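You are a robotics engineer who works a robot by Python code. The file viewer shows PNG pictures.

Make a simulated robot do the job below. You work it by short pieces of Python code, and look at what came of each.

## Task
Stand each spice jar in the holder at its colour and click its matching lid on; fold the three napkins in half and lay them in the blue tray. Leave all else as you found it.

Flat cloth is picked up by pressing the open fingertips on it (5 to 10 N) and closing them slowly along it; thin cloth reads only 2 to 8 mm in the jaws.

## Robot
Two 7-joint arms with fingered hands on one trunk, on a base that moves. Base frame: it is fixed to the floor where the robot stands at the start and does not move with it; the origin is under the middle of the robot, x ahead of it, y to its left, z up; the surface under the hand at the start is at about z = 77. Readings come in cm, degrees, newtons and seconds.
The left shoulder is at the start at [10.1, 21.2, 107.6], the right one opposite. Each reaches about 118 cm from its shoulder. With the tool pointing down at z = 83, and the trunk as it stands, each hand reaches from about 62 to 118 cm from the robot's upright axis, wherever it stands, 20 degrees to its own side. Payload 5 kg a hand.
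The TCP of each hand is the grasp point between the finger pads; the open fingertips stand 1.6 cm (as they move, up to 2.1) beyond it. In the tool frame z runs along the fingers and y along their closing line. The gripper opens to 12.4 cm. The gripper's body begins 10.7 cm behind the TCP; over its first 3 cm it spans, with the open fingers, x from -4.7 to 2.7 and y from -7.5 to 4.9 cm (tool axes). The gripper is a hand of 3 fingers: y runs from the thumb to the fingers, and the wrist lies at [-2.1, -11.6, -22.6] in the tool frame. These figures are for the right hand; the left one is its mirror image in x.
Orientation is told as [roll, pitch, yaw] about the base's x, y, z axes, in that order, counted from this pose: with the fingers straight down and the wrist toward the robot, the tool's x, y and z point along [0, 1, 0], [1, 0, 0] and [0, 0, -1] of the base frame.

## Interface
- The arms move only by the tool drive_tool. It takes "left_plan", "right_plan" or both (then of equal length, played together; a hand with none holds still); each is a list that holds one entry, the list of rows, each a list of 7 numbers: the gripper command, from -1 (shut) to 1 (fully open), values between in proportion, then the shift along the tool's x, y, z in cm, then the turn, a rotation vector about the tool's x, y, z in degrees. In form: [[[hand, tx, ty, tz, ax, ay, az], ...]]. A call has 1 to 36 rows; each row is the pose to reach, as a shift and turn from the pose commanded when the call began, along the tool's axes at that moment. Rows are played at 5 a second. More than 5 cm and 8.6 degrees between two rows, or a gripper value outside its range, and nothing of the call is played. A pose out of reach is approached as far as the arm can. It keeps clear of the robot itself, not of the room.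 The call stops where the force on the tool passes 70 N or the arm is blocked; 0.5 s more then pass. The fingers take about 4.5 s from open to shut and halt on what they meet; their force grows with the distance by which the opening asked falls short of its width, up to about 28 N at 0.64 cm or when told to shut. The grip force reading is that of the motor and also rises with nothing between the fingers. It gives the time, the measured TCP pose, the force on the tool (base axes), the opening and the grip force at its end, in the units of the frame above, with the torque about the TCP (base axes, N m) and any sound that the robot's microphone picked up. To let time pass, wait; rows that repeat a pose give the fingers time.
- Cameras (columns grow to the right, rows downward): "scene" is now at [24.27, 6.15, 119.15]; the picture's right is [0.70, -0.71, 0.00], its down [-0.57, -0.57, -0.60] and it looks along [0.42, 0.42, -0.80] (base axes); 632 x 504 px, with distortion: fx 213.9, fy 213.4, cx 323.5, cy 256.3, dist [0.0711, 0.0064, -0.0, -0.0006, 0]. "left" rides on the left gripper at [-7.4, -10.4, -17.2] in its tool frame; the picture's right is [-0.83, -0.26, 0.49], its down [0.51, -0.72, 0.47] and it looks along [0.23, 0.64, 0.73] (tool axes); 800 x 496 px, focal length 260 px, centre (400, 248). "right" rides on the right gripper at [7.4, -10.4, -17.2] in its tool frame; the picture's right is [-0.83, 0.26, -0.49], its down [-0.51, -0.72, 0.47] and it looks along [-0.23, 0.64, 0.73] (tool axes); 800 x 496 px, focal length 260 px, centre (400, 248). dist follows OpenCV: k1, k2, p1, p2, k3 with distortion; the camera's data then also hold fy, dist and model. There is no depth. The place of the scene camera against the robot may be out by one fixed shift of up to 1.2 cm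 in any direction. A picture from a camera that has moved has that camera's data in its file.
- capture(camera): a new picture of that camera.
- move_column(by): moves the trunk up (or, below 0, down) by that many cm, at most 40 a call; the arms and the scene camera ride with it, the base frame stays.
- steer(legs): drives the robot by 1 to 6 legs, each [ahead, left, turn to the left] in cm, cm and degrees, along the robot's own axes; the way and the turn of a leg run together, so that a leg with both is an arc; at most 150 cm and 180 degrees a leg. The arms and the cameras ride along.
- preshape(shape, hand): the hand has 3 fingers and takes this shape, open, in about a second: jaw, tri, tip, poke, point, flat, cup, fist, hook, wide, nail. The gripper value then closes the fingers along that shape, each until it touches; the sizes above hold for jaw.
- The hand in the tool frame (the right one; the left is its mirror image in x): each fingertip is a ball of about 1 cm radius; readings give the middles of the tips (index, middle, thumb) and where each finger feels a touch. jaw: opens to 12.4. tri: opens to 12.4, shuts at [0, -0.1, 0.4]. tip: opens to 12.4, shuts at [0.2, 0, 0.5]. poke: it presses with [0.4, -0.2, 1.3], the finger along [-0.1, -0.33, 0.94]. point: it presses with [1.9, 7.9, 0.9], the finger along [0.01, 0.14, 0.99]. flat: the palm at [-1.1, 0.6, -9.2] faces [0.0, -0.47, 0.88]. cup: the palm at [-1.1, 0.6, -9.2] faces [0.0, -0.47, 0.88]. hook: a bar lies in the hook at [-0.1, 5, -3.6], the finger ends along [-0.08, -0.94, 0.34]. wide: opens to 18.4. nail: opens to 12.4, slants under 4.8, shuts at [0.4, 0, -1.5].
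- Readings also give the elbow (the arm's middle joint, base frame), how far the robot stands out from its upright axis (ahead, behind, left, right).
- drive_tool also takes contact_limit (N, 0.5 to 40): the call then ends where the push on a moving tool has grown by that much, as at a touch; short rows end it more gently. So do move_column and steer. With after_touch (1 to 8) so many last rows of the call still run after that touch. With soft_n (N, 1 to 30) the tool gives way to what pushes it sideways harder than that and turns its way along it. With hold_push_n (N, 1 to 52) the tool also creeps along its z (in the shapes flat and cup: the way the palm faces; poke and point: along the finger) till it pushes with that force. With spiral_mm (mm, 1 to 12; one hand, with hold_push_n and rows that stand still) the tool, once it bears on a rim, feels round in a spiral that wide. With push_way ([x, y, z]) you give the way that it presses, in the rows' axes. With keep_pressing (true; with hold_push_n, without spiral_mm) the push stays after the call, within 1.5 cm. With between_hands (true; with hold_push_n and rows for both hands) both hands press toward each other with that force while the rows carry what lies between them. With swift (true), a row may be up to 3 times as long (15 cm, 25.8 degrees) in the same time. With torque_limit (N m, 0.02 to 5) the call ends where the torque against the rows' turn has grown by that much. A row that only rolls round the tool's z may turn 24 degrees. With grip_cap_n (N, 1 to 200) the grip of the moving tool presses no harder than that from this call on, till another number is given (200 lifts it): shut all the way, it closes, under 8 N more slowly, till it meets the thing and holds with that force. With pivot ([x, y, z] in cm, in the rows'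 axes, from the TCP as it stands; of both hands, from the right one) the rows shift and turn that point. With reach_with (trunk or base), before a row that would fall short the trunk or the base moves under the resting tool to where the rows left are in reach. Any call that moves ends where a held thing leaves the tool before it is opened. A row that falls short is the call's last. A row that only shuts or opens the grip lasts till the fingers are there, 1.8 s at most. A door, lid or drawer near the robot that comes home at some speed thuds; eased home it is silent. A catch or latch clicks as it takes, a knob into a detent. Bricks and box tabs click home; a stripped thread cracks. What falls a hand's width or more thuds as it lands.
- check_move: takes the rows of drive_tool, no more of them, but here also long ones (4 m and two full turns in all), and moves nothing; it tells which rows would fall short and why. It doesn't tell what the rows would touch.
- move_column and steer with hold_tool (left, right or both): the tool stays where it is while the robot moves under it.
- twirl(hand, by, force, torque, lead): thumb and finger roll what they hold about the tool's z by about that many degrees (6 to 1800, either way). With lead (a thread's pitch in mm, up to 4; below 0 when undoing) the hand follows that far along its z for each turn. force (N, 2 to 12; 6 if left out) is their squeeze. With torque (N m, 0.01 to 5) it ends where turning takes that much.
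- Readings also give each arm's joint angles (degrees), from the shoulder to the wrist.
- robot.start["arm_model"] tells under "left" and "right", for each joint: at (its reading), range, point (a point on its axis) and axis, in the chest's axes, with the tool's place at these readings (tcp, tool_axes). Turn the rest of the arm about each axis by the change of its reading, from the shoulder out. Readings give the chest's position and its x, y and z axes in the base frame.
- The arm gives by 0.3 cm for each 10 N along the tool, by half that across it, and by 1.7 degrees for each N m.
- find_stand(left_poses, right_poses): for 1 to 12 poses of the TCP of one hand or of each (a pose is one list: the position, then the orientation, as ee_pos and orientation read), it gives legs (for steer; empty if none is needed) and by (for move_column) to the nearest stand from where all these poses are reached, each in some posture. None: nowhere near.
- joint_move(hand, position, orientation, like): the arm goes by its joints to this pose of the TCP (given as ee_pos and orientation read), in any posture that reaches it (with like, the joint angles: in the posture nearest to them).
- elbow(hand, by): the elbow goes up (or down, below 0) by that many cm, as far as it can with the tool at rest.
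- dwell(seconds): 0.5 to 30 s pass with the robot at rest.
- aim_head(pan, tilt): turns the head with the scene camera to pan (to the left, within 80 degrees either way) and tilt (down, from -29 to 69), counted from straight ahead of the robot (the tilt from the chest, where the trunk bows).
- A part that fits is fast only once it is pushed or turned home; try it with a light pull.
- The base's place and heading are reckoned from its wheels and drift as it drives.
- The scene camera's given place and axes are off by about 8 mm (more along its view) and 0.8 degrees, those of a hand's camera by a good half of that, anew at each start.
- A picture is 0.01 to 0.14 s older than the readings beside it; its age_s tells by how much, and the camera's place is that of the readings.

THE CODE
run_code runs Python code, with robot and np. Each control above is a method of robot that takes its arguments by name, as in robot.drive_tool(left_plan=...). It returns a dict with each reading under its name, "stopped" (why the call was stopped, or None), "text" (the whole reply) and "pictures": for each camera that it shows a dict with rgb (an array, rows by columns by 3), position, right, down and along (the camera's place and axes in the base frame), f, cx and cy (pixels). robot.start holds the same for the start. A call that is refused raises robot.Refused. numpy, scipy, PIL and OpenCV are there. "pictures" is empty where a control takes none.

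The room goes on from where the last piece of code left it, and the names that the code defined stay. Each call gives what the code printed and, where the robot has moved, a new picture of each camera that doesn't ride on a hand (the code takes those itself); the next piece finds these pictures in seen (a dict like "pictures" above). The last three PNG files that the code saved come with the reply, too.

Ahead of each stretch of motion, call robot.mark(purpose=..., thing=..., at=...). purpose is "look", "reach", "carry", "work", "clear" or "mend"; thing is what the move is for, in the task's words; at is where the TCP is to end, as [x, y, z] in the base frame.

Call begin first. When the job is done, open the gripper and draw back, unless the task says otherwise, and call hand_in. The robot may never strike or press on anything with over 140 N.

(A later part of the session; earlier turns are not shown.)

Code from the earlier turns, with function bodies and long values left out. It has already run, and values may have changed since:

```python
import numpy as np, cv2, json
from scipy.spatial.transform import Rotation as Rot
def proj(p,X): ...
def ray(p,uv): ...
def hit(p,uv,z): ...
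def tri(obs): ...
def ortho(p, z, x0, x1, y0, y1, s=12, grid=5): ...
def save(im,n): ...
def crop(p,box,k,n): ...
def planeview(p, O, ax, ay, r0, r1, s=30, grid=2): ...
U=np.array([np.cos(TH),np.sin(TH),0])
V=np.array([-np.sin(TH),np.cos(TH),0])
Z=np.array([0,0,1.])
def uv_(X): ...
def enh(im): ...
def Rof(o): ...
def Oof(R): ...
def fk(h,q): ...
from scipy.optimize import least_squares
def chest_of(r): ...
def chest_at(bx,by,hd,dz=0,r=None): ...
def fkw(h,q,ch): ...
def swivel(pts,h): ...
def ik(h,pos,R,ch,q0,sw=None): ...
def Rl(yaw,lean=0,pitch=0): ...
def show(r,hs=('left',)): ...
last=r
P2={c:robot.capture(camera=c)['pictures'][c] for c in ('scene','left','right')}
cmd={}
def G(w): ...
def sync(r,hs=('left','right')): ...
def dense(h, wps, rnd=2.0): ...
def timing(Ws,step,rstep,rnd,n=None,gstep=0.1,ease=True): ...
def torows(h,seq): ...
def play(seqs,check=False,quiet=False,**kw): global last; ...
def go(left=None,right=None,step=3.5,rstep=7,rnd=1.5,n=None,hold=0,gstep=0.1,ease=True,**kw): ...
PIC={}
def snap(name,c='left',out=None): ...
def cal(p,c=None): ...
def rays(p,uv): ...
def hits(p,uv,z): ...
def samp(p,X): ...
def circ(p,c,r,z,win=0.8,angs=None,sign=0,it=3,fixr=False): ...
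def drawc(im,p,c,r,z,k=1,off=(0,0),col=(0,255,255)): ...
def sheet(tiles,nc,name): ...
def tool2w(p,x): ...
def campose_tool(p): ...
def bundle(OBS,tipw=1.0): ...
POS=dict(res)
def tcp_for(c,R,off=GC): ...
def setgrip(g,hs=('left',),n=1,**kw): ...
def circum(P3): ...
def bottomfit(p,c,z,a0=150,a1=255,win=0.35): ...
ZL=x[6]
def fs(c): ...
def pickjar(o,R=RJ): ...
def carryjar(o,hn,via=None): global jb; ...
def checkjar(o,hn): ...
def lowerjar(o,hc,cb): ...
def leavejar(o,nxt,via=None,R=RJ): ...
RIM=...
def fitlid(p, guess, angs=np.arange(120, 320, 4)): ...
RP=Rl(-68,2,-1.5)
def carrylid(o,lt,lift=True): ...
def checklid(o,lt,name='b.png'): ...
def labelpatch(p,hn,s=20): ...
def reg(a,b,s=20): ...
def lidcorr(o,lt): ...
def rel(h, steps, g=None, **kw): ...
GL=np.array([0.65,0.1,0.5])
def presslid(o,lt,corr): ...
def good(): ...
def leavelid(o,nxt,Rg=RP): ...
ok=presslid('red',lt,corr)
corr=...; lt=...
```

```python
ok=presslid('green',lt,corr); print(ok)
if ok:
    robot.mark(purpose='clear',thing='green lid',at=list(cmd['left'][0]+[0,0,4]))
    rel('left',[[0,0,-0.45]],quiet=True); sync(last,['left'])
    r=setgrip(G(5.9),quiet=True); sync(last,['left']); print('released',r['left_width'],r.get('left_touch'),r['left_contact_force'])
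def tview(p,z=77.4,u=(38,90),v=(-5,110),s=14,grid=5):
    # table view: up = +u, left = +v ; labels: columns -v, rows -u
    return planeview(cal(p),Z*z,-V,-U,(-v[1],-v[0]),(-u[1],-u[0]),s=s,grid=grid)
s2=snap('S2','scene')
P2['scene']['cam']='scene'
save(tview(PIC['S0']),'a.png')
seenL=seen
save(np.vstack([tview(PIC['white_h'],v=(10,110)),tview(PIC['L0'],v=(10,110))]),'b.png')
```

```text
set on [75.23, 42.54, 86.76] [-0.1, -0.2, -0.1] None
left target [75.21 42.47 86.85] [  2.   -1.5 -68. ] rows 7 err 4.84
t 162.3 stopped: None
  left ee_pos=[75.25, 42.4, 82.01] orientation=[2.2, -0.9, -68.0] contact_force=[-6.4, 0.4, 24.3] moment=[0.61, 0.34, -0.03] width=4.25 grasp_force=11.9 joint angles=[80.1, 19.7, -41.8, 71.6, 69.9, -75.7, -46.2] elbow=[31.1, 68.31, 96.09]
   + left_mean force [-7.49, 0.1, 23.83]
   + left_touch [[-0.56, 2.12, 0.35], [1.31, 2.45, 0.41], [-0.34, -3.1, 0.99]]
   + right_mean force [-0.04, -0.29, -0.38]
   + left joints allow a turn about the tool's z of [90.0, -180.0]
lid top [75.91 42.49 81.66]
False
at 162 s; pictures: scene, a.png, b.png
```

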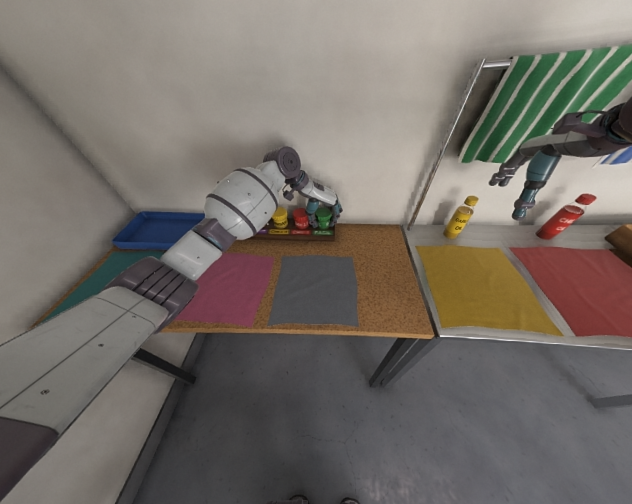

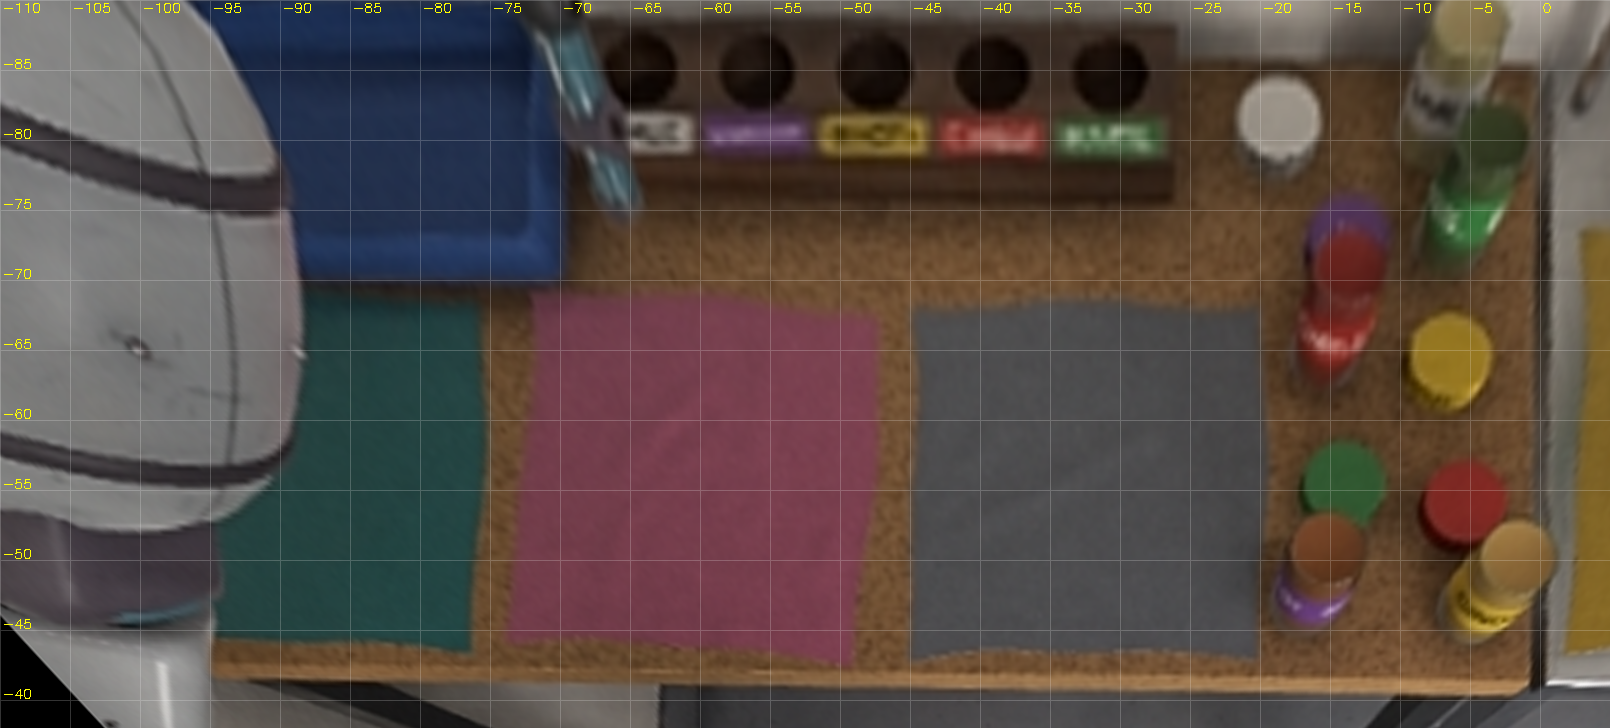

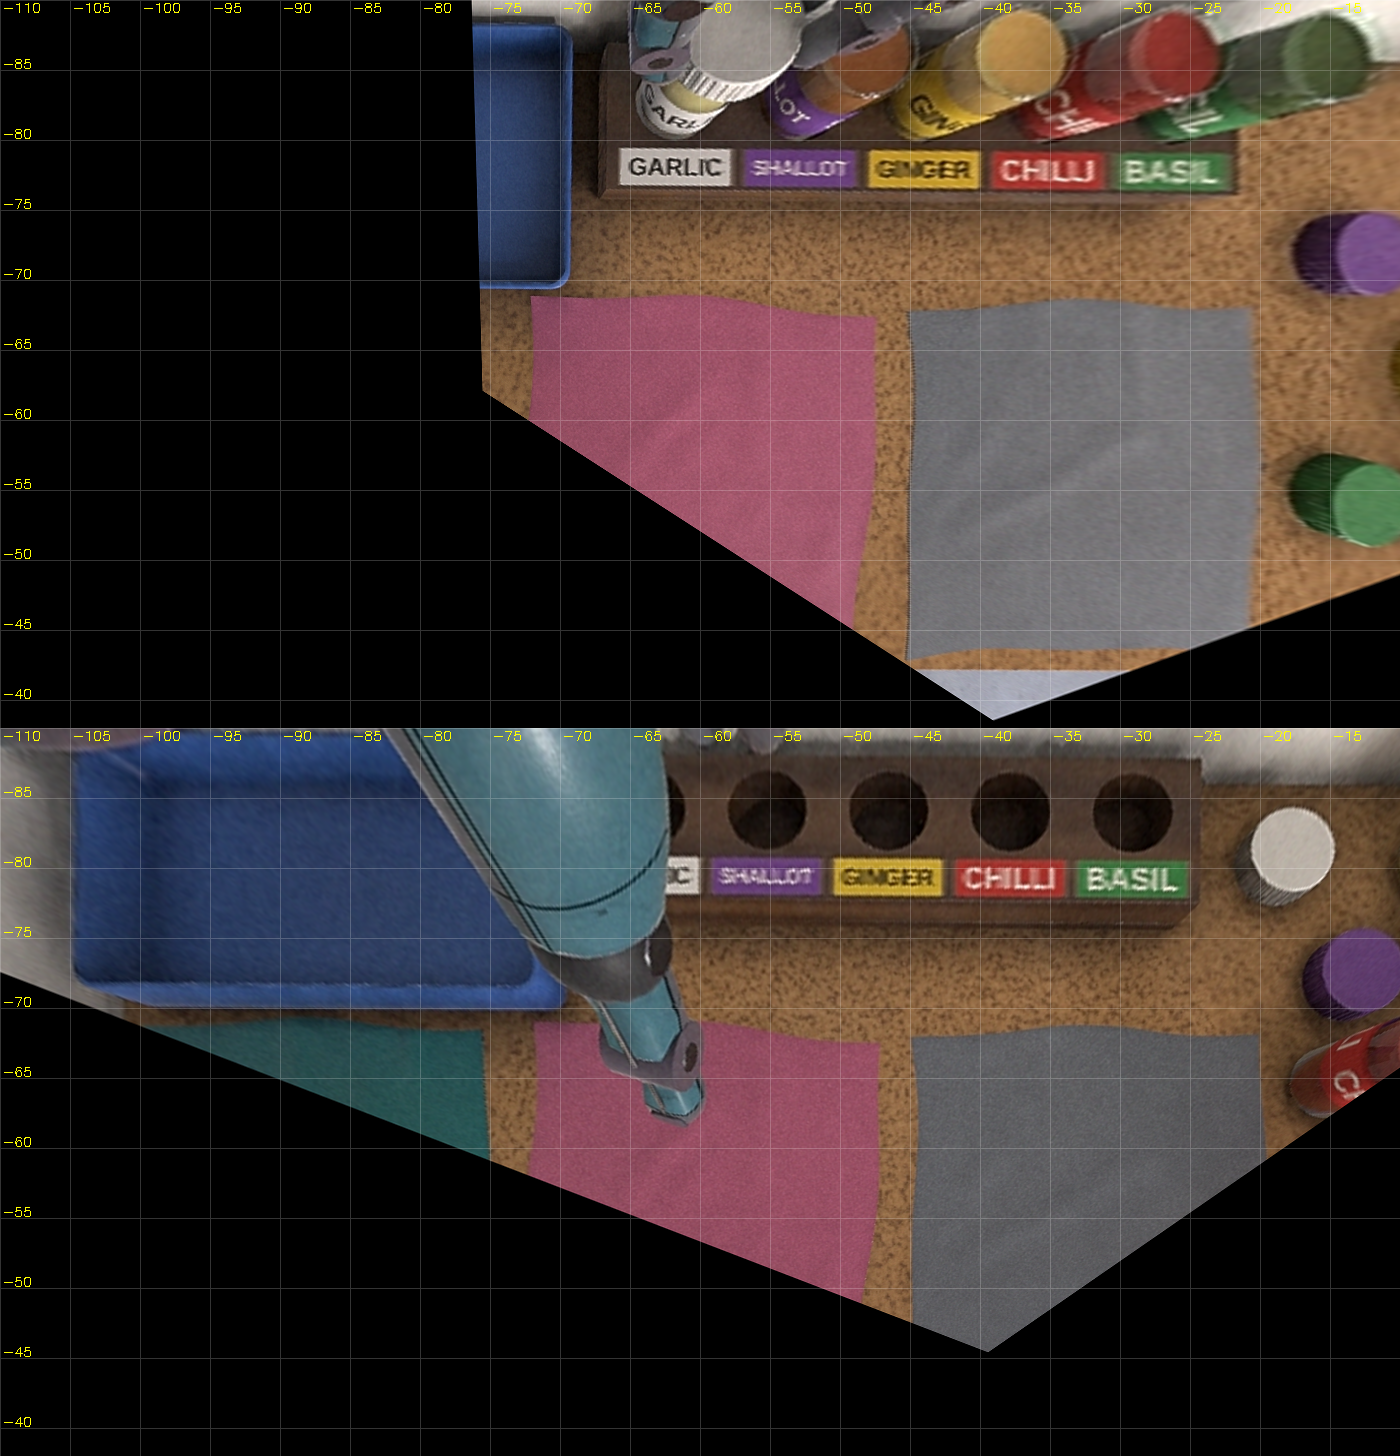

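```python
p=snap('green_x',out='l.png'); crop(p,(300,200,480,420),5,'b.png'); print(last['text'])
crop(PIC['S2'],(290,190,360,250),14,'a.png')
```

```text
clock: 162.3
left_ee_pos: [75.25, 42.4, 82.01]
left_orientation: [2.2, -0.9, -68.0]
left_contact_force: [-6.4, 0.4, 24.3]
left_mean force: [-7.49, 0.1, 23.83]
left_moment: [0.61, 0.34, -0.03]
left_width: 4.25
left_grasp_force: 11.9
left_shape: jaw
left_fingertips: [[-0.9, 2.73, 0.43], [1.59, 3.14, 0.48], [-0.07, -3.15, 0.33]]
left_touch: [[-0.56, 2.12, 0.35], [1.31, 2.45, 0.41], [-0.34, -3.1, 0.99]]
left_joint angles: [80.1, 19.7, -41.8, 71.6, 69.9, -75.7, -46.2]
left_elbow: [31.1, 68.31, 96.09]
right_ee_pos: [68.56, -4.3, 101.24]
right_orientation: [0.1, -0.2, 0.0]
right_contact_force: [-0.1, -0.2, -0.4]
right_mean force: [-0.04, -0.29, -0.38]
right_moment: [0.04, -0.04, 0.01]
right_width: 12.38
right_grasp_force: 0.0
right_shape: jaw
right_fingertips: [[0.86, 7.08, 0.39], [-1.57, 7.22, 0.47], [0.0, -7.23, 0.16]]
right_joint angles: [111.4, 74.5, -80.5, 111.8, 62.0, -67.7, 49.7]
right_elbow: [23.49, -35.0, 120.98]
left joints allow a turn about the tool's z of: [90.0, -180.0]
trunk travel left (down, up): [-41.9, 14.4]
robot x, y, heading: [-8.94, 27.59, 7.8]
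stands out: [90.0, 27.0, 44.0, 75.0]
chest position: [-3.56, 28.27, 123.37]
chest axes: [[0.8733, 0.1187, -0.4724], [-0.1347, 0.9909, 0.0], [0.4681, 0.0636, 0.8814]]
head pan, tilt: [2.0, 50.0]
at 162 s; pictures: l.png, b.png, a.png
```

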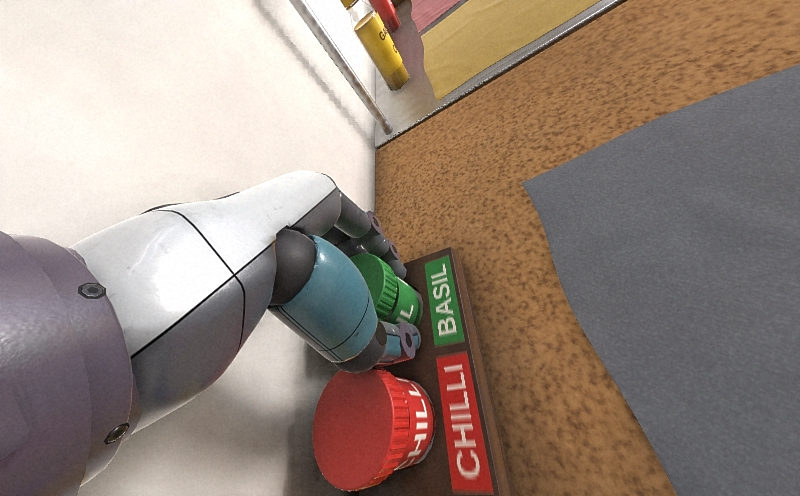

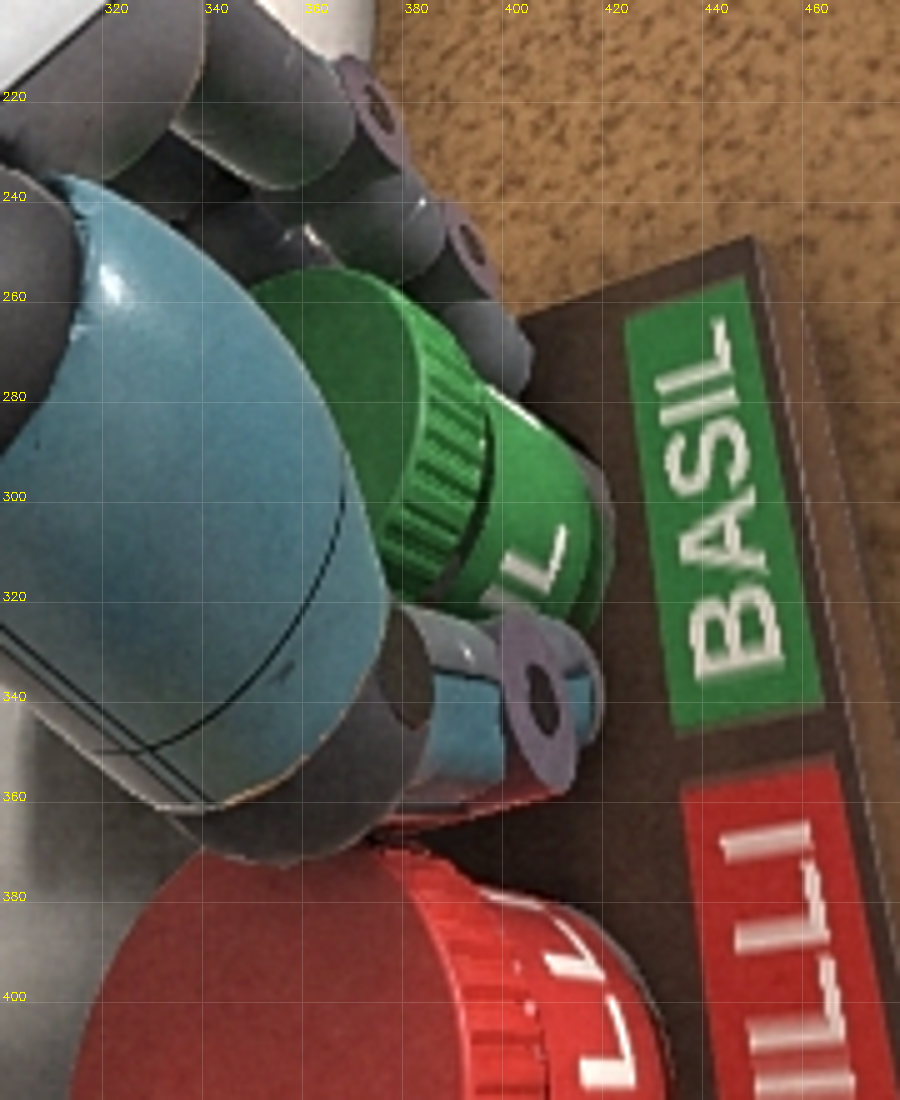

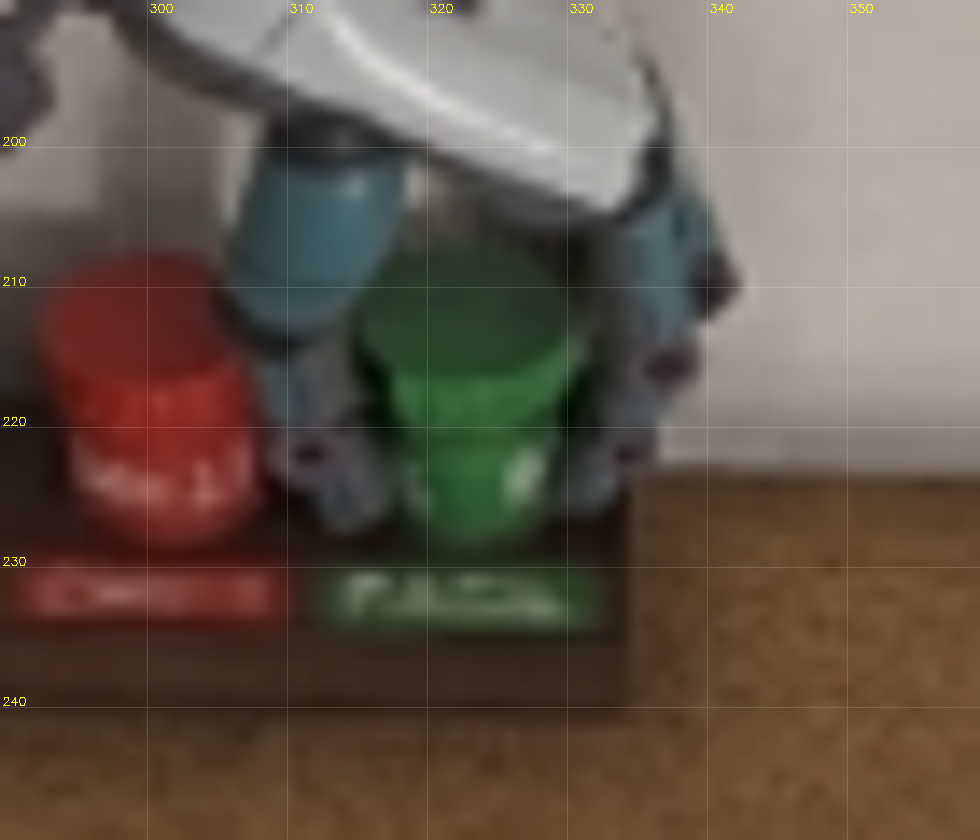

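```python
robot.mark(purpose='mend',thing='green lid',at=[75.2,42.4,82.3])
r=rel('left',[[0,0,.8],[0,0,1.65],[0,0,1.65]])
p=snap('green_y'); q=cal(p)
ims=[]
for z in (85.6,86.1,86.6):
    im=ortho(q,z,70,82,38,55,s=30,grid=1)
    for o in ('green','red'):
        cv2.circle(im,(int((55-RIM[o][1])*30),int((82-RIM[o][0])*30)),int(2.85*30),(0,255,255),1)
    ims.append(im)
save(np.hstack(ims),'a.png')
crop(p,(300,200,480,420),5,'b.png')
```

```text
left target [75.25 42.4  83.66] [  2.2  -0.9 -68. ] rows 3 err 1.31
t 163.4 stopped: None
  left ee_pos=[75.3, 42.44, 82.35] orientation=[1.8, -1.4, -68.0] contact_force=[-4.6, -0.5, 0.5] moment=[0.05, 0.08, 0.01] width=4.03 grasp_force=2.8 joint angles=[80.1, 19.9, -41.4, 72.1, 70.4, -75.9, -46.0] elbow=[31.0, 68.5, 96.09]
   + left_touch [[-0.5, 2.07, 0.46], [1.36, 2.34, 0.53], [0.19, -2.4, 0.5]]
   + left joints allow a turn about the tool's z of [110.0, -170.0]
at 163 s; pictures: scene, a.png, b.png
```

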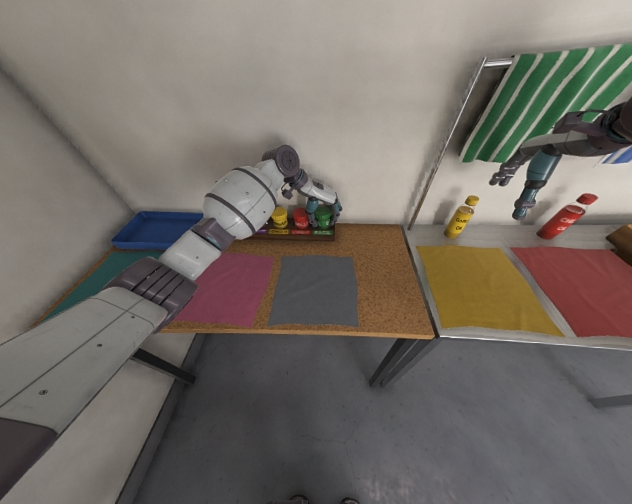

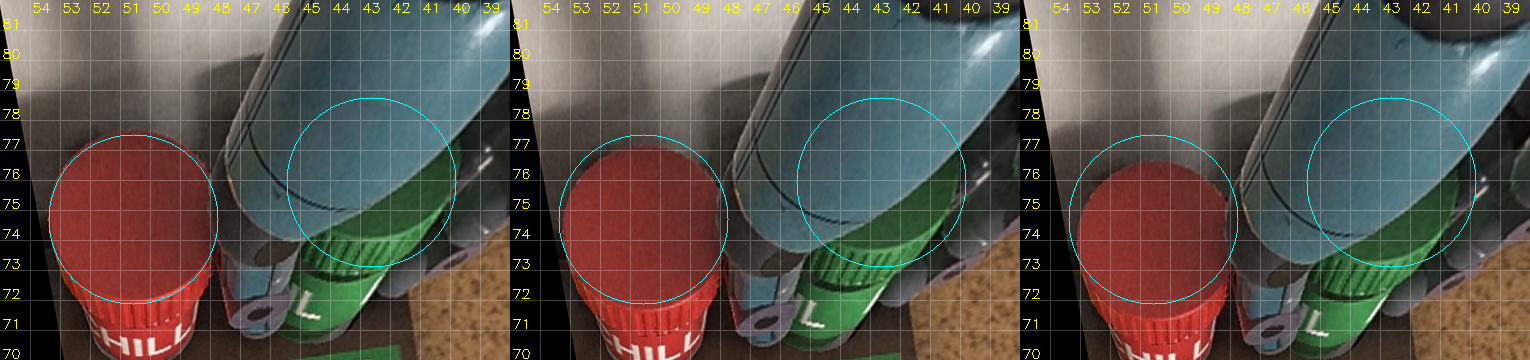

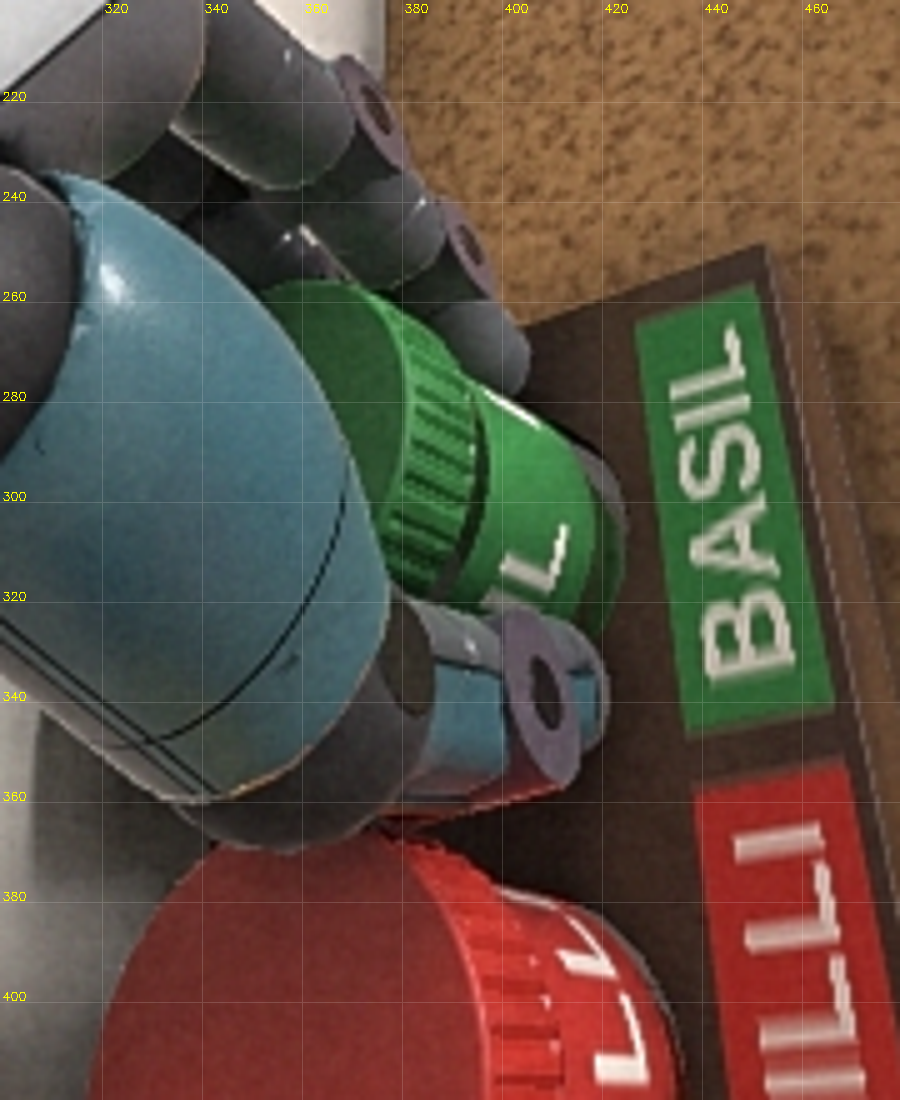

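```python
ty=RP[:,1]
r=rel('left',[-U*0.25+ty*0.1,-U*0.3+ty*0.15,-U*0.3+ty*0.15],g=G(5.6))
sync(last,['left'])
p0=cmd['left'][0]
r=go(left=[(p0+[0,0,6.8]+U*0.1,RP)],step=0.9,contact_limit=6)
p=snap('green_z'); q=cal(p)
ims=[]
for z in (85.6,86.1,86.6):
    im=ortho(q,z,70,82,38,55,s=30,grid=1)
    for o in ('green','red'):
        cv2.circle(im,(int((55-RIM[o][1])*30),int((82-RIM[o][0])*30)),int(2.85*30),(0,255,255),1)
    ims.append(im)
save(np.hstack(ims),'a.png')
crop(p,(330,240,490,460),5,'b.png')
crop(snap('S3','scene'),(290,190,360,250),12,'c.png')
```

```text
left target [75.06 42.26 82.35] [  1.8  -1.4 -68. ] rows 3 err 0.21
t 164.5 stopped: None
  left ee_pos=[75.26, 42.29, 82.31] orientation=[1.9, -1.6, -67.9] contact_force=[0.0, -0.6, 0.3] moment=[0.08, 0.03, 0.01] width=5.36 grasp_force=0.1 joint angles=[79.9, 19.9, -41.3, 72.4, 70.3, -75.7, -45.9] elbow=[30.99, 68.52, 96.01]
   + left_touch [None, None, [0.67, -5.9, -3.93]]
   + left joints allow a turn about the tool's z of [120.0, -170.0]
left target [75.36 42.31 89.11] [  2.   -1.5 -68. ] rows 10 err 0.12
t 167.8 stopped: None
  left ee_pos=[75.27, 42.26, 89.05] orientation=[1.9, -1.6, -68.0] contact_force=[-0.1, -0.5, 0.0] moment=[0.08, 0.0, 0.03] width=5.62 grasp_force=0.2 joint angles=[83.3, 20.3, -40.2, 75.3, 71.2, -80.1, -42.0] elbow=[32.31, 69.1, 98.51]
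   + left joints allow a turn about the tool's z of [130.0, -130.0]
at 168 s; pictures: scene, a.png, b.png, c.png
```

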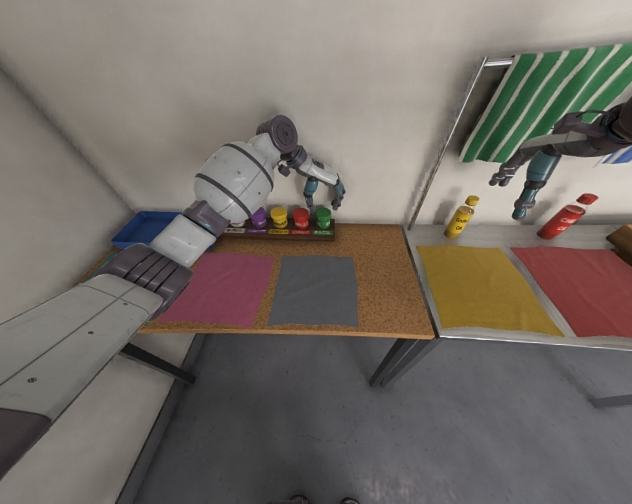

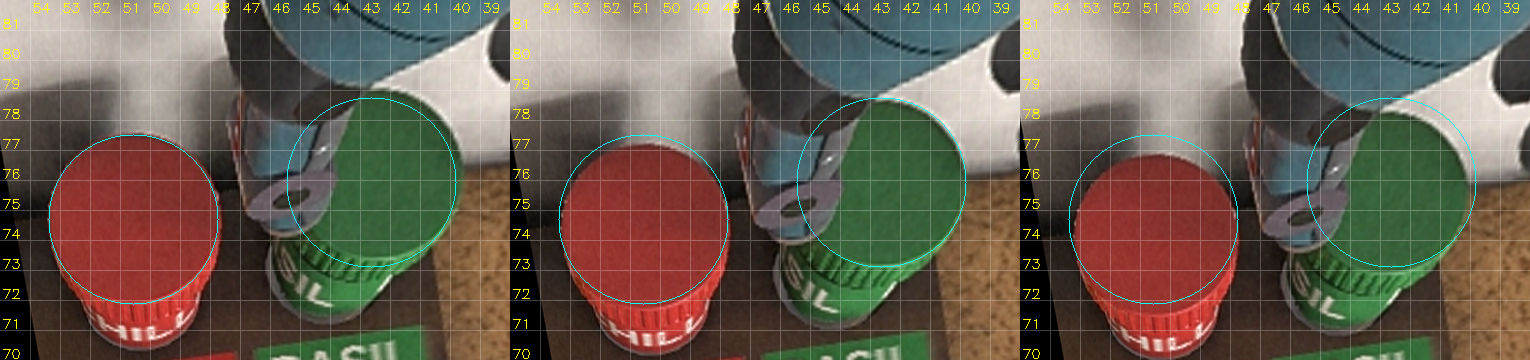

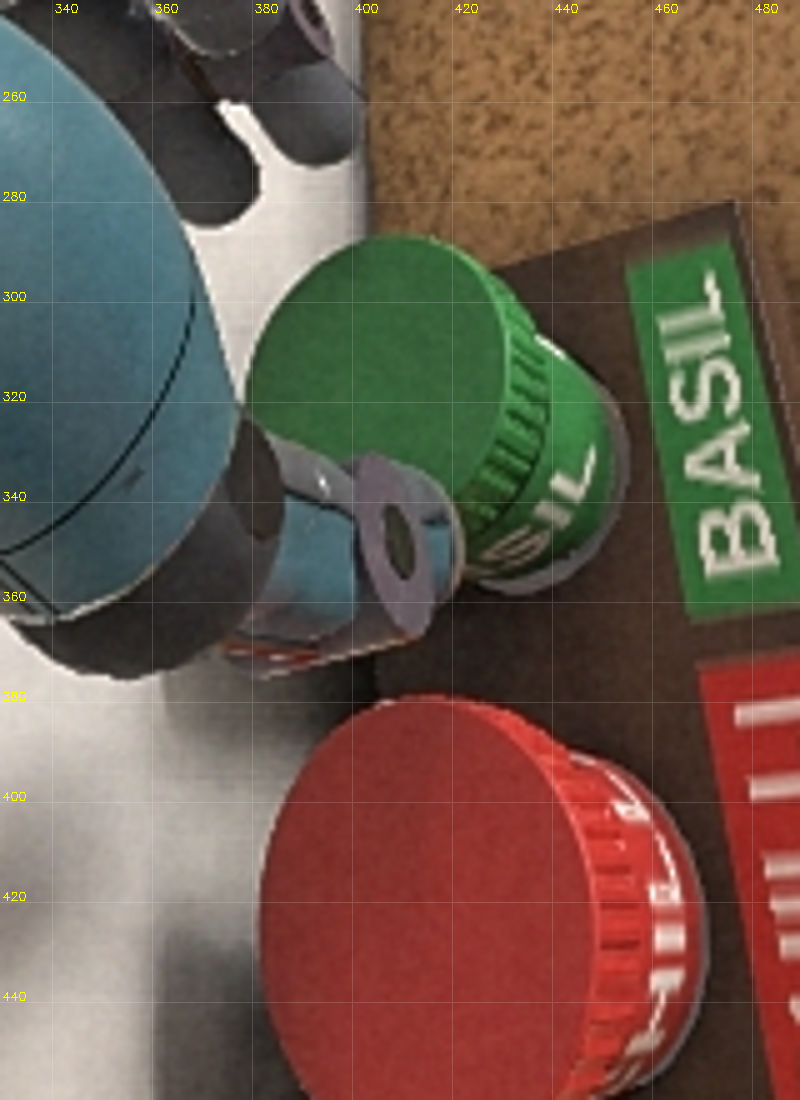

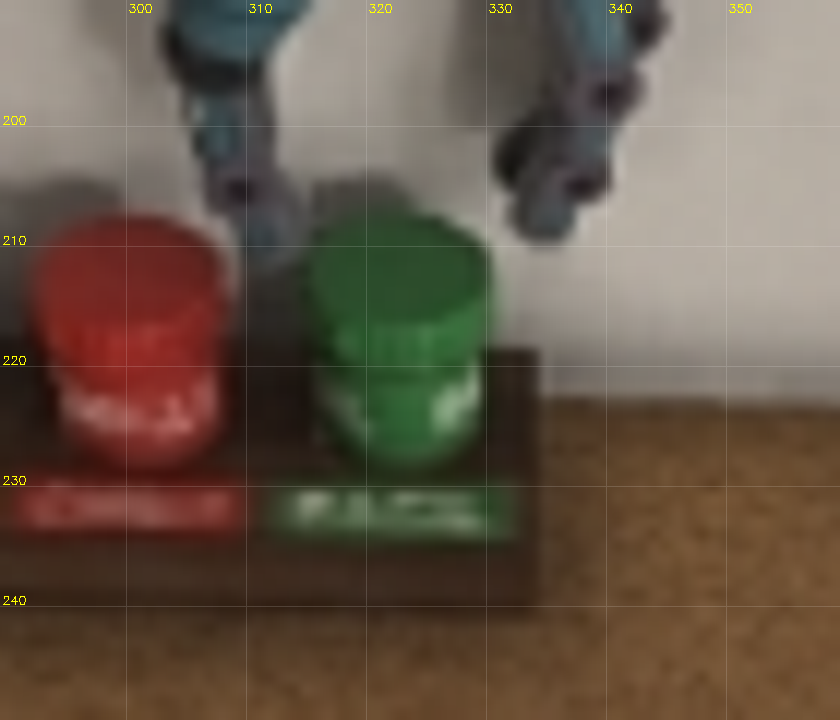

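```python
robot.mark(purpose='mend',thing='green lid: press it home from above',at=[75.6,42.7,87.1])
tp=np.array([75.9,42.6,86.05+0.35])-RP@np.array([0.2,0.2,1.55])
go(left=[(tp,RP,G(0.6))],gstep=0.1,quiet=True,grip_cap_n=200)
print(last['left_fingertips'],last['left_width'],last['left_contact_force'])
r=setgrip(G(0.6),n=7,hold_push_n=35); print(r['left_fingertips'])
p=snap('green_w'); crop(p,(330,240,490,460),4,'b.png')
```

```text
[[-0.98, 0.88, 0.29], [1.47, 1.22, 0.42], [0.02, -0.87, 0.25]] 0.79 [0.2, -0.3, 0.0]
left target [75.57 42.73 87.94] [  2.   -1.5 -68. ] rows 7 err 0.33
t 172.4 stopped: None
  left ee_pos=[75.5, 42.63, 87.63] orientation=[2.2, -1.2, -68.0] contact_force=[-2.2, 1.4, 33.7] moment=[0.33, 0.43, 0.0] width=0.65 grasp_force=0.1 joint angles=[82.9, 20.0, -40.4, 73.5, 70.7, -79.3, -43.6] elbow=[32.3, 68.81, 98.09]
   + left_mean force [-2.28, 2.09, 24.64]
   + left_touch [[-1.39, 1.23, 1.64], None, [-0.52, -1.86, 1.63]]
   + right_mean force [0.26, 0.03, -0.38]
   + left joints allow a turn about the tool's z of [120.0, -170.0]
   + heard snap
[[-0.95, 1.08, 0.53], [1.5, 1.25, 0.48], [-0.01, -1.3, 0.24]]
at 172 s; pictures: scene, b.png
```

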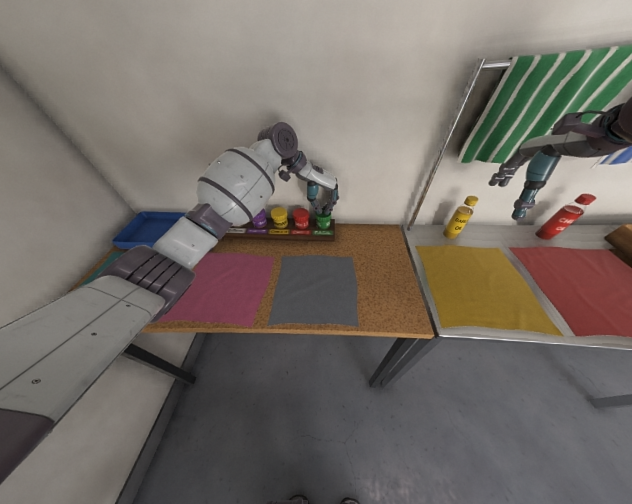

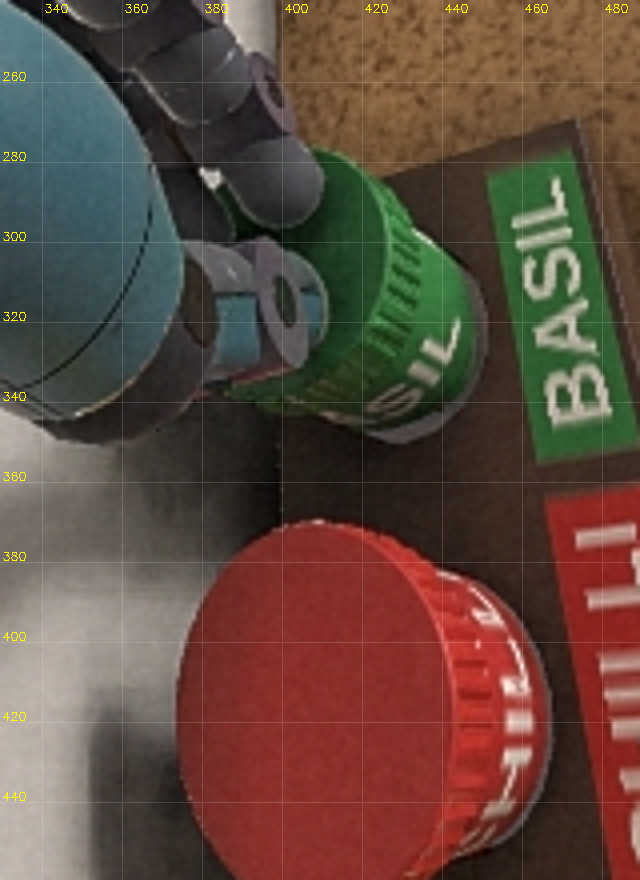

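```python
robot.mark(purpose='clear',thing='green lid',at=[74,43,91])
r=rel('left',[[0,0,1.2],[0,0,2.6],[0,0,4.0]+U*-0.3,[0,0,5.2]+U*-1.0]); sync(last,['left'])
p=snap('green_v'); q=cal(p)
ims=[]
for z in (85.55,86.05):
    im=ortho(q,z,70,82,38,63,s=30,grid=1)
    for o in ('green','red','yellow'):
        cv2.circle(im,(int((63-RIM[o][1])*30),int((82-RIM[o][0])*30)),int(2.85*30),(0,255,255),1)
    ims.append(im)
save(np.hstack(ims),'a.png')
crop(p,(340,260,510,490),5,'b.png')
```

```text
left target [74.51 42.48 92.83] [  2.2  -1.2 -68. ] rows 4 err 2.03
t 173.7 stopped: None
  left ee_pos=[74.59, 42.55, 90.8] orientation=[2.0, -1.6, -67.9] contact_force=[-0.1, -0.3, 0.1] moment=[0.07, 0.0, 0.03] width=0.5 grasp_force=0.0 joint angles=[83.6, 21.0, -39.4, 77.4, 71.3, -81.6, -40.6] elbow=[32.2, 69.63, 98.69]
   + left joints allow a turn about the tool's z of [130.0, -160.0]
at 174 s; pictures: scene, a.png, b.png
```

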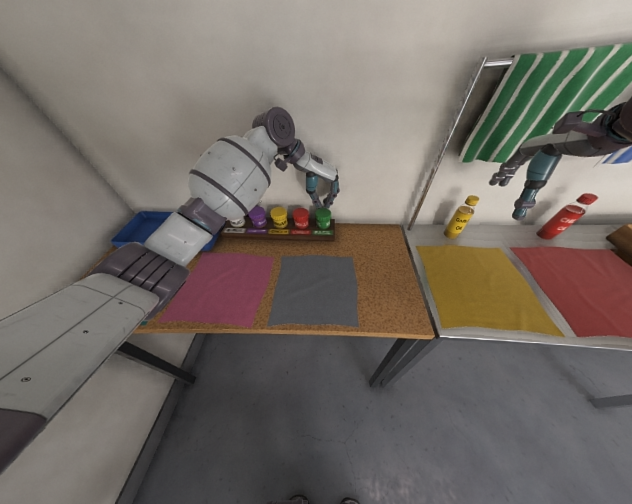

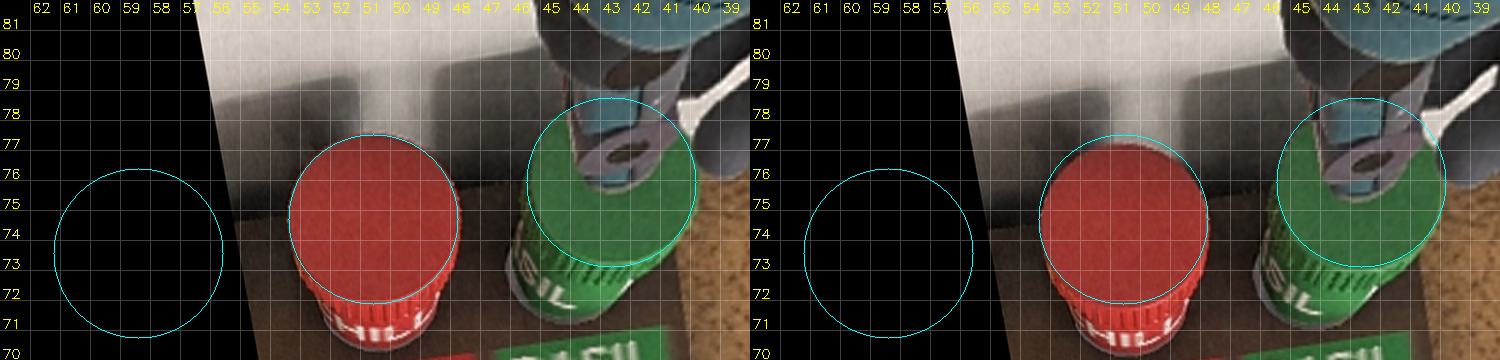

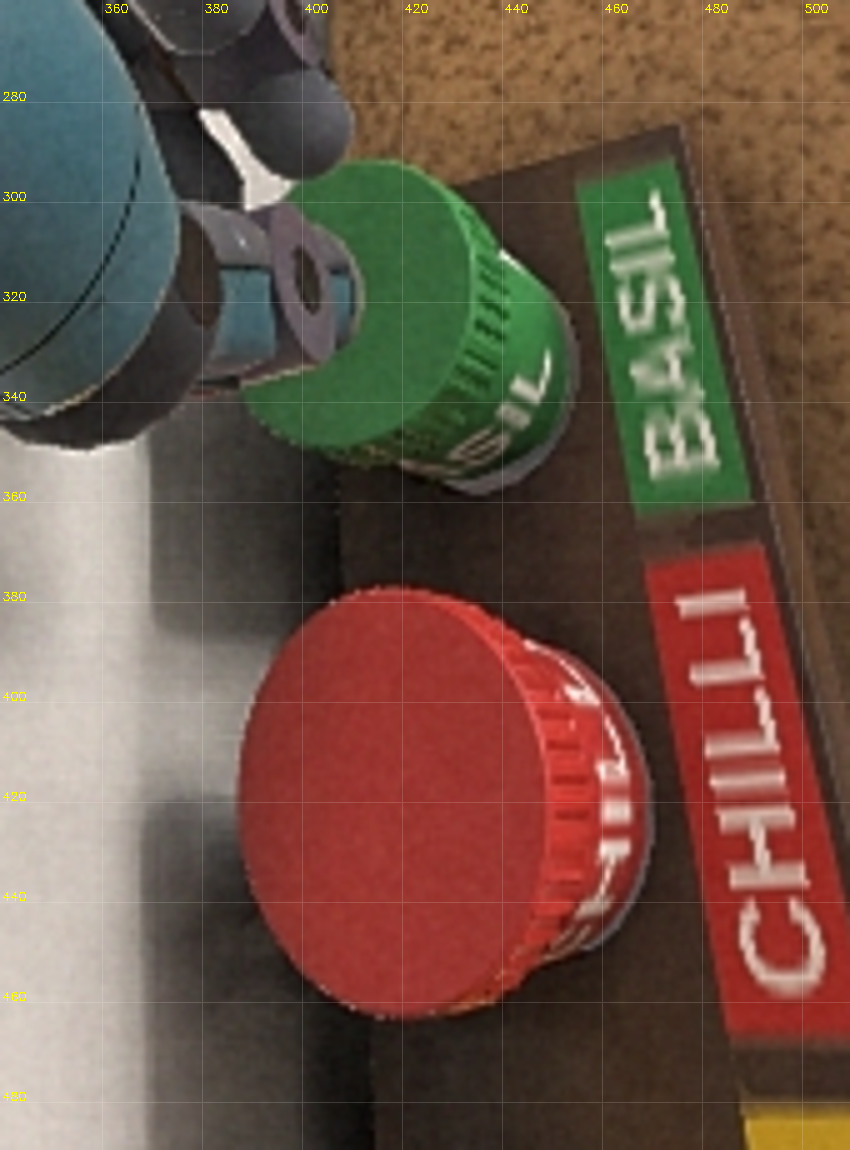

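```python
def fit3(obs,c0,z0,r=2.85,tilt=False):
    def f(x):
        return np.concatenate([np.linalg.norm(hits(cal(PIC[n]),px,x[2])[:,:2]-x[:2],axis=1)-r for n,px in obs])
    s=least_squares(f,[*c0,z0],loss='cauchy',f_scale=0.04); return s.x,np.std(s.fun)
for n,o,z,angs in (('green_v','green',85.7,np.r_[np.arange(40,310,4)]),('green_v','red',85.6,np.arange(0,360,4)),('green_z','green',86.05,np.r_[np.arange(-200,10,4)]),('green_z','red',85.6,np.arange(0,360,4))):
    q=cal(PIC[n]); c,rr,px=circ(q,RIM[o],2.85,z,win=0.25,angs=angs); 
    # jar position from the label's lower edge
    cj,rj,pj=circ(q,RIM[o],2.45,80.9,win=0.3,angs=np.arange(135,235,3),fixr=True)
    C=q['position']; 
    dirv=(c-C[:2])/(C[2]-z)   # horizontal shift per cm lower
    dz=((c-cj)@dirv)/(dirv@dirv)
    print(n,o,'lid',c,round(rr,3),len(px),'jar',cj,len(pj),'top z if on the jar axis',round(z+dz,2),'z from radius',round(C[2]-(C[2]-z)*2.85/rr,2))
save(np.hstack([ortho(cal(PIC[n]),80.9,70,80,38,55,s=40,grid=1) for n in ('green_v','green_z')]),'a.png')
```

```text
green_v green lid [75.99 42.59] 2.807 59 jar [75.95 42.35] 26 top z if on the jar axis 85.58 z from radius 85.36
green_v red lid [74.73 50.57] 2.822 74 jar [74.72 50.45] 29 top z if on the jar axis 85.63 z from radius 85.38
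green_z green lid [75.97 42.59] 2.753 50 jar [76.07 42.35] 26 top z if on the jar axis 85.76 z from radius 85.36
green_z red lid [74.76 50.56] 2.832 75 jar [74.75 50.44] 31 top z if on the jar axis 85.63 z from radius 85.47
at 174 s; pictures: a.png
```

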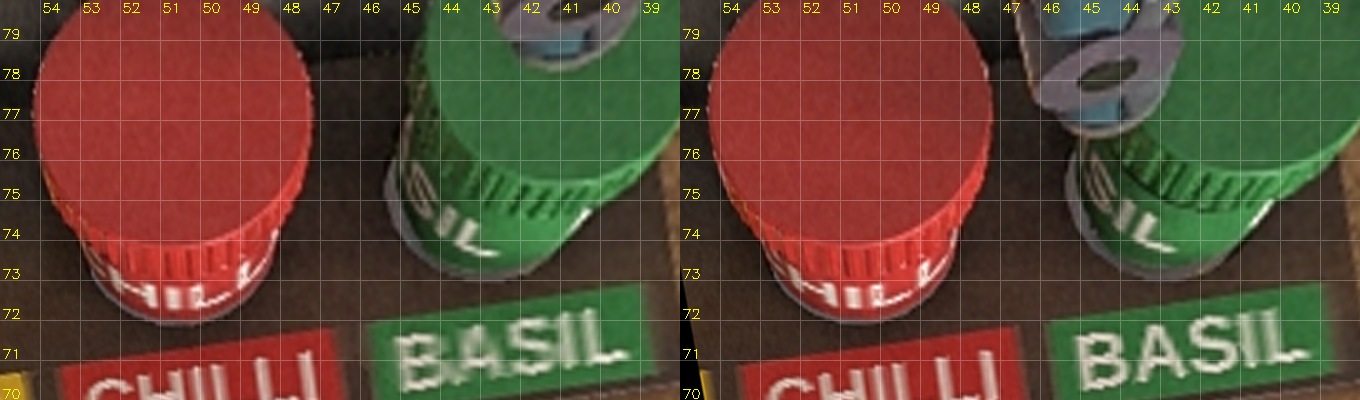

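```python
pg=tcp_for([75.97,42.58,85.3],RP,np.array([0.65,0.05,0.5])); pg[2]=85.8
robot.mark(purpose='work',thing='green lid: check with a light pull',at=list(pg))
go(left=[(pg+[0,0,2.6],RP,G(5.9)),(pg,RP)],step=1.3,rnd=0,gstep=0.1,quiet=True,contact_limit=5,grip_cap_n=16)
show(last)
if not last['stopped']:
    r=setgrip(G(4.2),n=2)
    r=rel('left',[[0,0,.3],[0,0,.5],[0,0,.5],[0,0,.5]])
    crop(snap('green_u'),(330,220,480,400),4,'b.png')
```

```text
t 177.2 stopped: None
  left ee_pos=[75.4, 42.41, 85.76] orientation=[1.9, -1.6, -67.9] contact_force=[0.2, -0.5, 0.1] moment=[0.1, 0.05, 0.0] width=5.65 grasp_force=0.0 joint angles=[81.4, 19.8, -40.0, 73.8, 70.3, -78.4, -44.2] elbow=[31.69, 68.6, 97.11]
   + left joints allow a turn about the tool's z of [120.0, -170.0]
left target [75.33 42.39 85.8 ] [  2.   -1.5 -68. ] rows 2 err 0.11
t 178.5 stopped: None
  left ee_pos=[75.39, 42.45, 85.73] orientation=[1.9, -1.5, -67.9] contact_force=[-0.3, 0.0, 0.1] moment=[0.14, 0.06, 0.03] width=4.82 grasp_force=15.9 joint angles=[81.4, 19.9, -40.1, 73.8, 70.2, -78.5, -44.2] elbow=[31.69, 68.6, 97.11]
   + left_mean force [-0.03, -0.26, 0.04]
   + left_touch [[-0.52, 2.72, 0.52], [1.36, 2.79, 0.33], [0.2, -2.75, 0.38]]
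   + right_mean force [0.26, 0.2, -0.33]
   + left joints allow a turn about the tool's z of [120.0, -170.0]
left target [75.33 42.39 86.3 ] [  2.   -1.5 -68. ] rows 4 err 0.11
t 179.4 stopped: None
  left ee_pos=[75.4, 42.47, 86.31] orientation=[1.9, -1.5, -68.0] contact_force=[-0.2, 0.0, -0.7] moment=[0.06, 0.05, 0.0] width=4.82 grasp_force=16.1 joint angles=[81.7, 19.9, -39.9, 74.0, 70.3, -78.8, -43.9] elbow=[31.8, 68.71, 97.29]
   + left_mean force [-0.12, 0.02, -0.8]
   + left_touch [[-0.5, 2.7, 0.51], [1.41, 2.81, 0.41], [0.18, -2.64, 0.38]]
   + right_mean force [0.26, 0.19, -0.35]
   + left joints allow a turn about the tool's z of [120.0, -170.0]
at 179 s; pictures: scene, b.png
```

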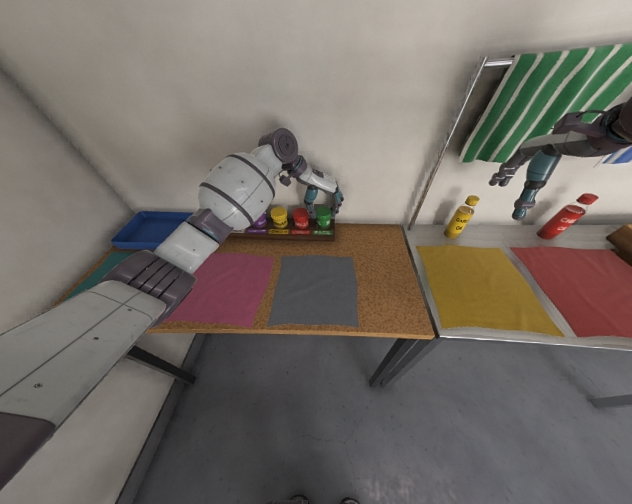

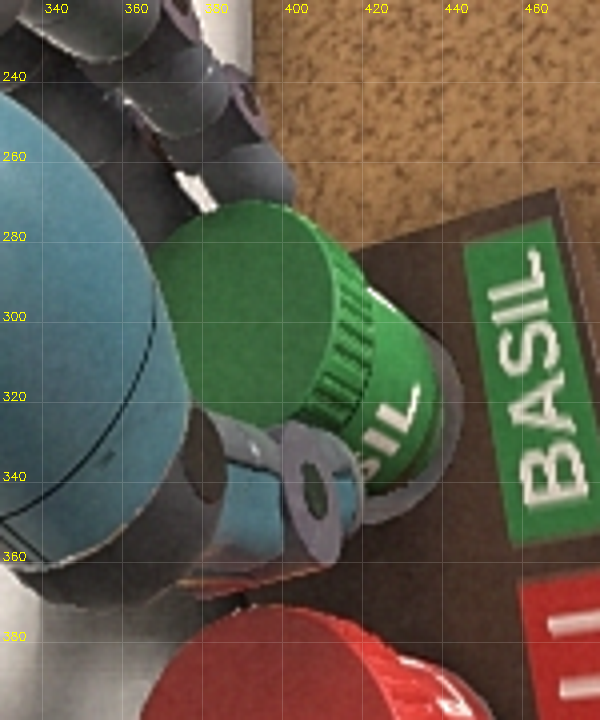

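```python
def W(u,v,z): return u*U+v*V+z*Z
def Rt(psi=0,roll=0,pitch=0): return Rof([roll,pitch,8.7+psi])
def Rw(psi=0,lean=0,tilt=0):
    # yaw psi, then lean the top to the right (about u) and tilt the top back (about v), in the table's axes
    return Rot.from_rotvec(-V*np.radians(tilt)).as_matrix()@Rot.from_rotvec(U*np.radians(lean)).as_matrix()@Rof([0,0,8.7+psi])
print(uv_(Rw(0,10,25)@np.array([0,0,-10.])))
sync(last,['right'])
def chk(L_,R_):
    return play({'left':[(p,R,0) for p,R in L_],'right':[(p,R,0) for p,R in R_]},check=True)
for sep in (20,18.5):
    print('sep',sep)
    chk([(W(81,31,91),RP),(W(55.8,32.6+sep/2,83),Rw(0,0,1.5)),(W(55.8,32.6+sep/2,79),Rw(0,0,1.5))],[(cmd['right'][0],cmd['right'][1]),(W(55.8,32.6-sep/2,83),Rw(0,0,1.5)),(W(55.8,32.6-sep/2,79),Rw(0,0,1.5))])
print('tray')
chk([(W(81,31,91),RP),(W(55.8,42.6,93),Rw(0,0,1.5)),(W(82,95.5,90),Rw(12,8,25)),(W(74,95.5,82),Rw(12,8,25))],[(cmd['right'][0],cmd['right'][1]),(W(55.8,22.6,93),Rw(0,0,1.5)),(W(82,75.5,90),Rw(12,8,25)),(W(74,75.5,82),Rw(12,8,25))])
ims=[]
for z in (77.5,80.6):
    ims.append(np.hstack([tview(PIC[n],z,u=(64,92),v=(64,108),s=14,grid=2) for n in ('L0','L5','S1')]))
save(np.vstack(ims),'a.png')
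```

```text
[-4.16 -1.74  8.93]
sep 20
every row is in reach
left fingertips at the last pose, as now bent (base frame): [[52.2, 50.3, 78.6], [52.1, 52.7, 78.7], [45.4, 50.2, 78.5]]
right fingertips at the last pose, as now bent (base frame): [[58.6, 32.7, 78.8], [59.1, 30.3, 78.7], [44.6, 29.7, 78.6]]
sep 18.5
every row is in reach
left fingertips at the last pose, as now bent (base frame): [[52.3, 49.6, 78.6], [52.2, 52.0, 78.7], [45.5, 49.5, 78.5]]
right fingertips at the last pose, as now bent (base frame): [[58.5, 33.5, 78.8], [59.0, 31.0, 78.7], [44.5, 30.4, 78.6]]
tray
every row is in reach
left fingertips at the last pose, as now bent (base frame): [[62.3, 106.1, 83.2], [61.5, 108.3, 83.4], [56.3, 104.6, 80.3]]
right fingertips at the last pose, as now bent (base frame): [[67.5, 89.1, 84.8], [68.6, 86.8, 84.6], [55.9, 83.4, 78.6]]
at 179 s; pictures: scene, a.png
```

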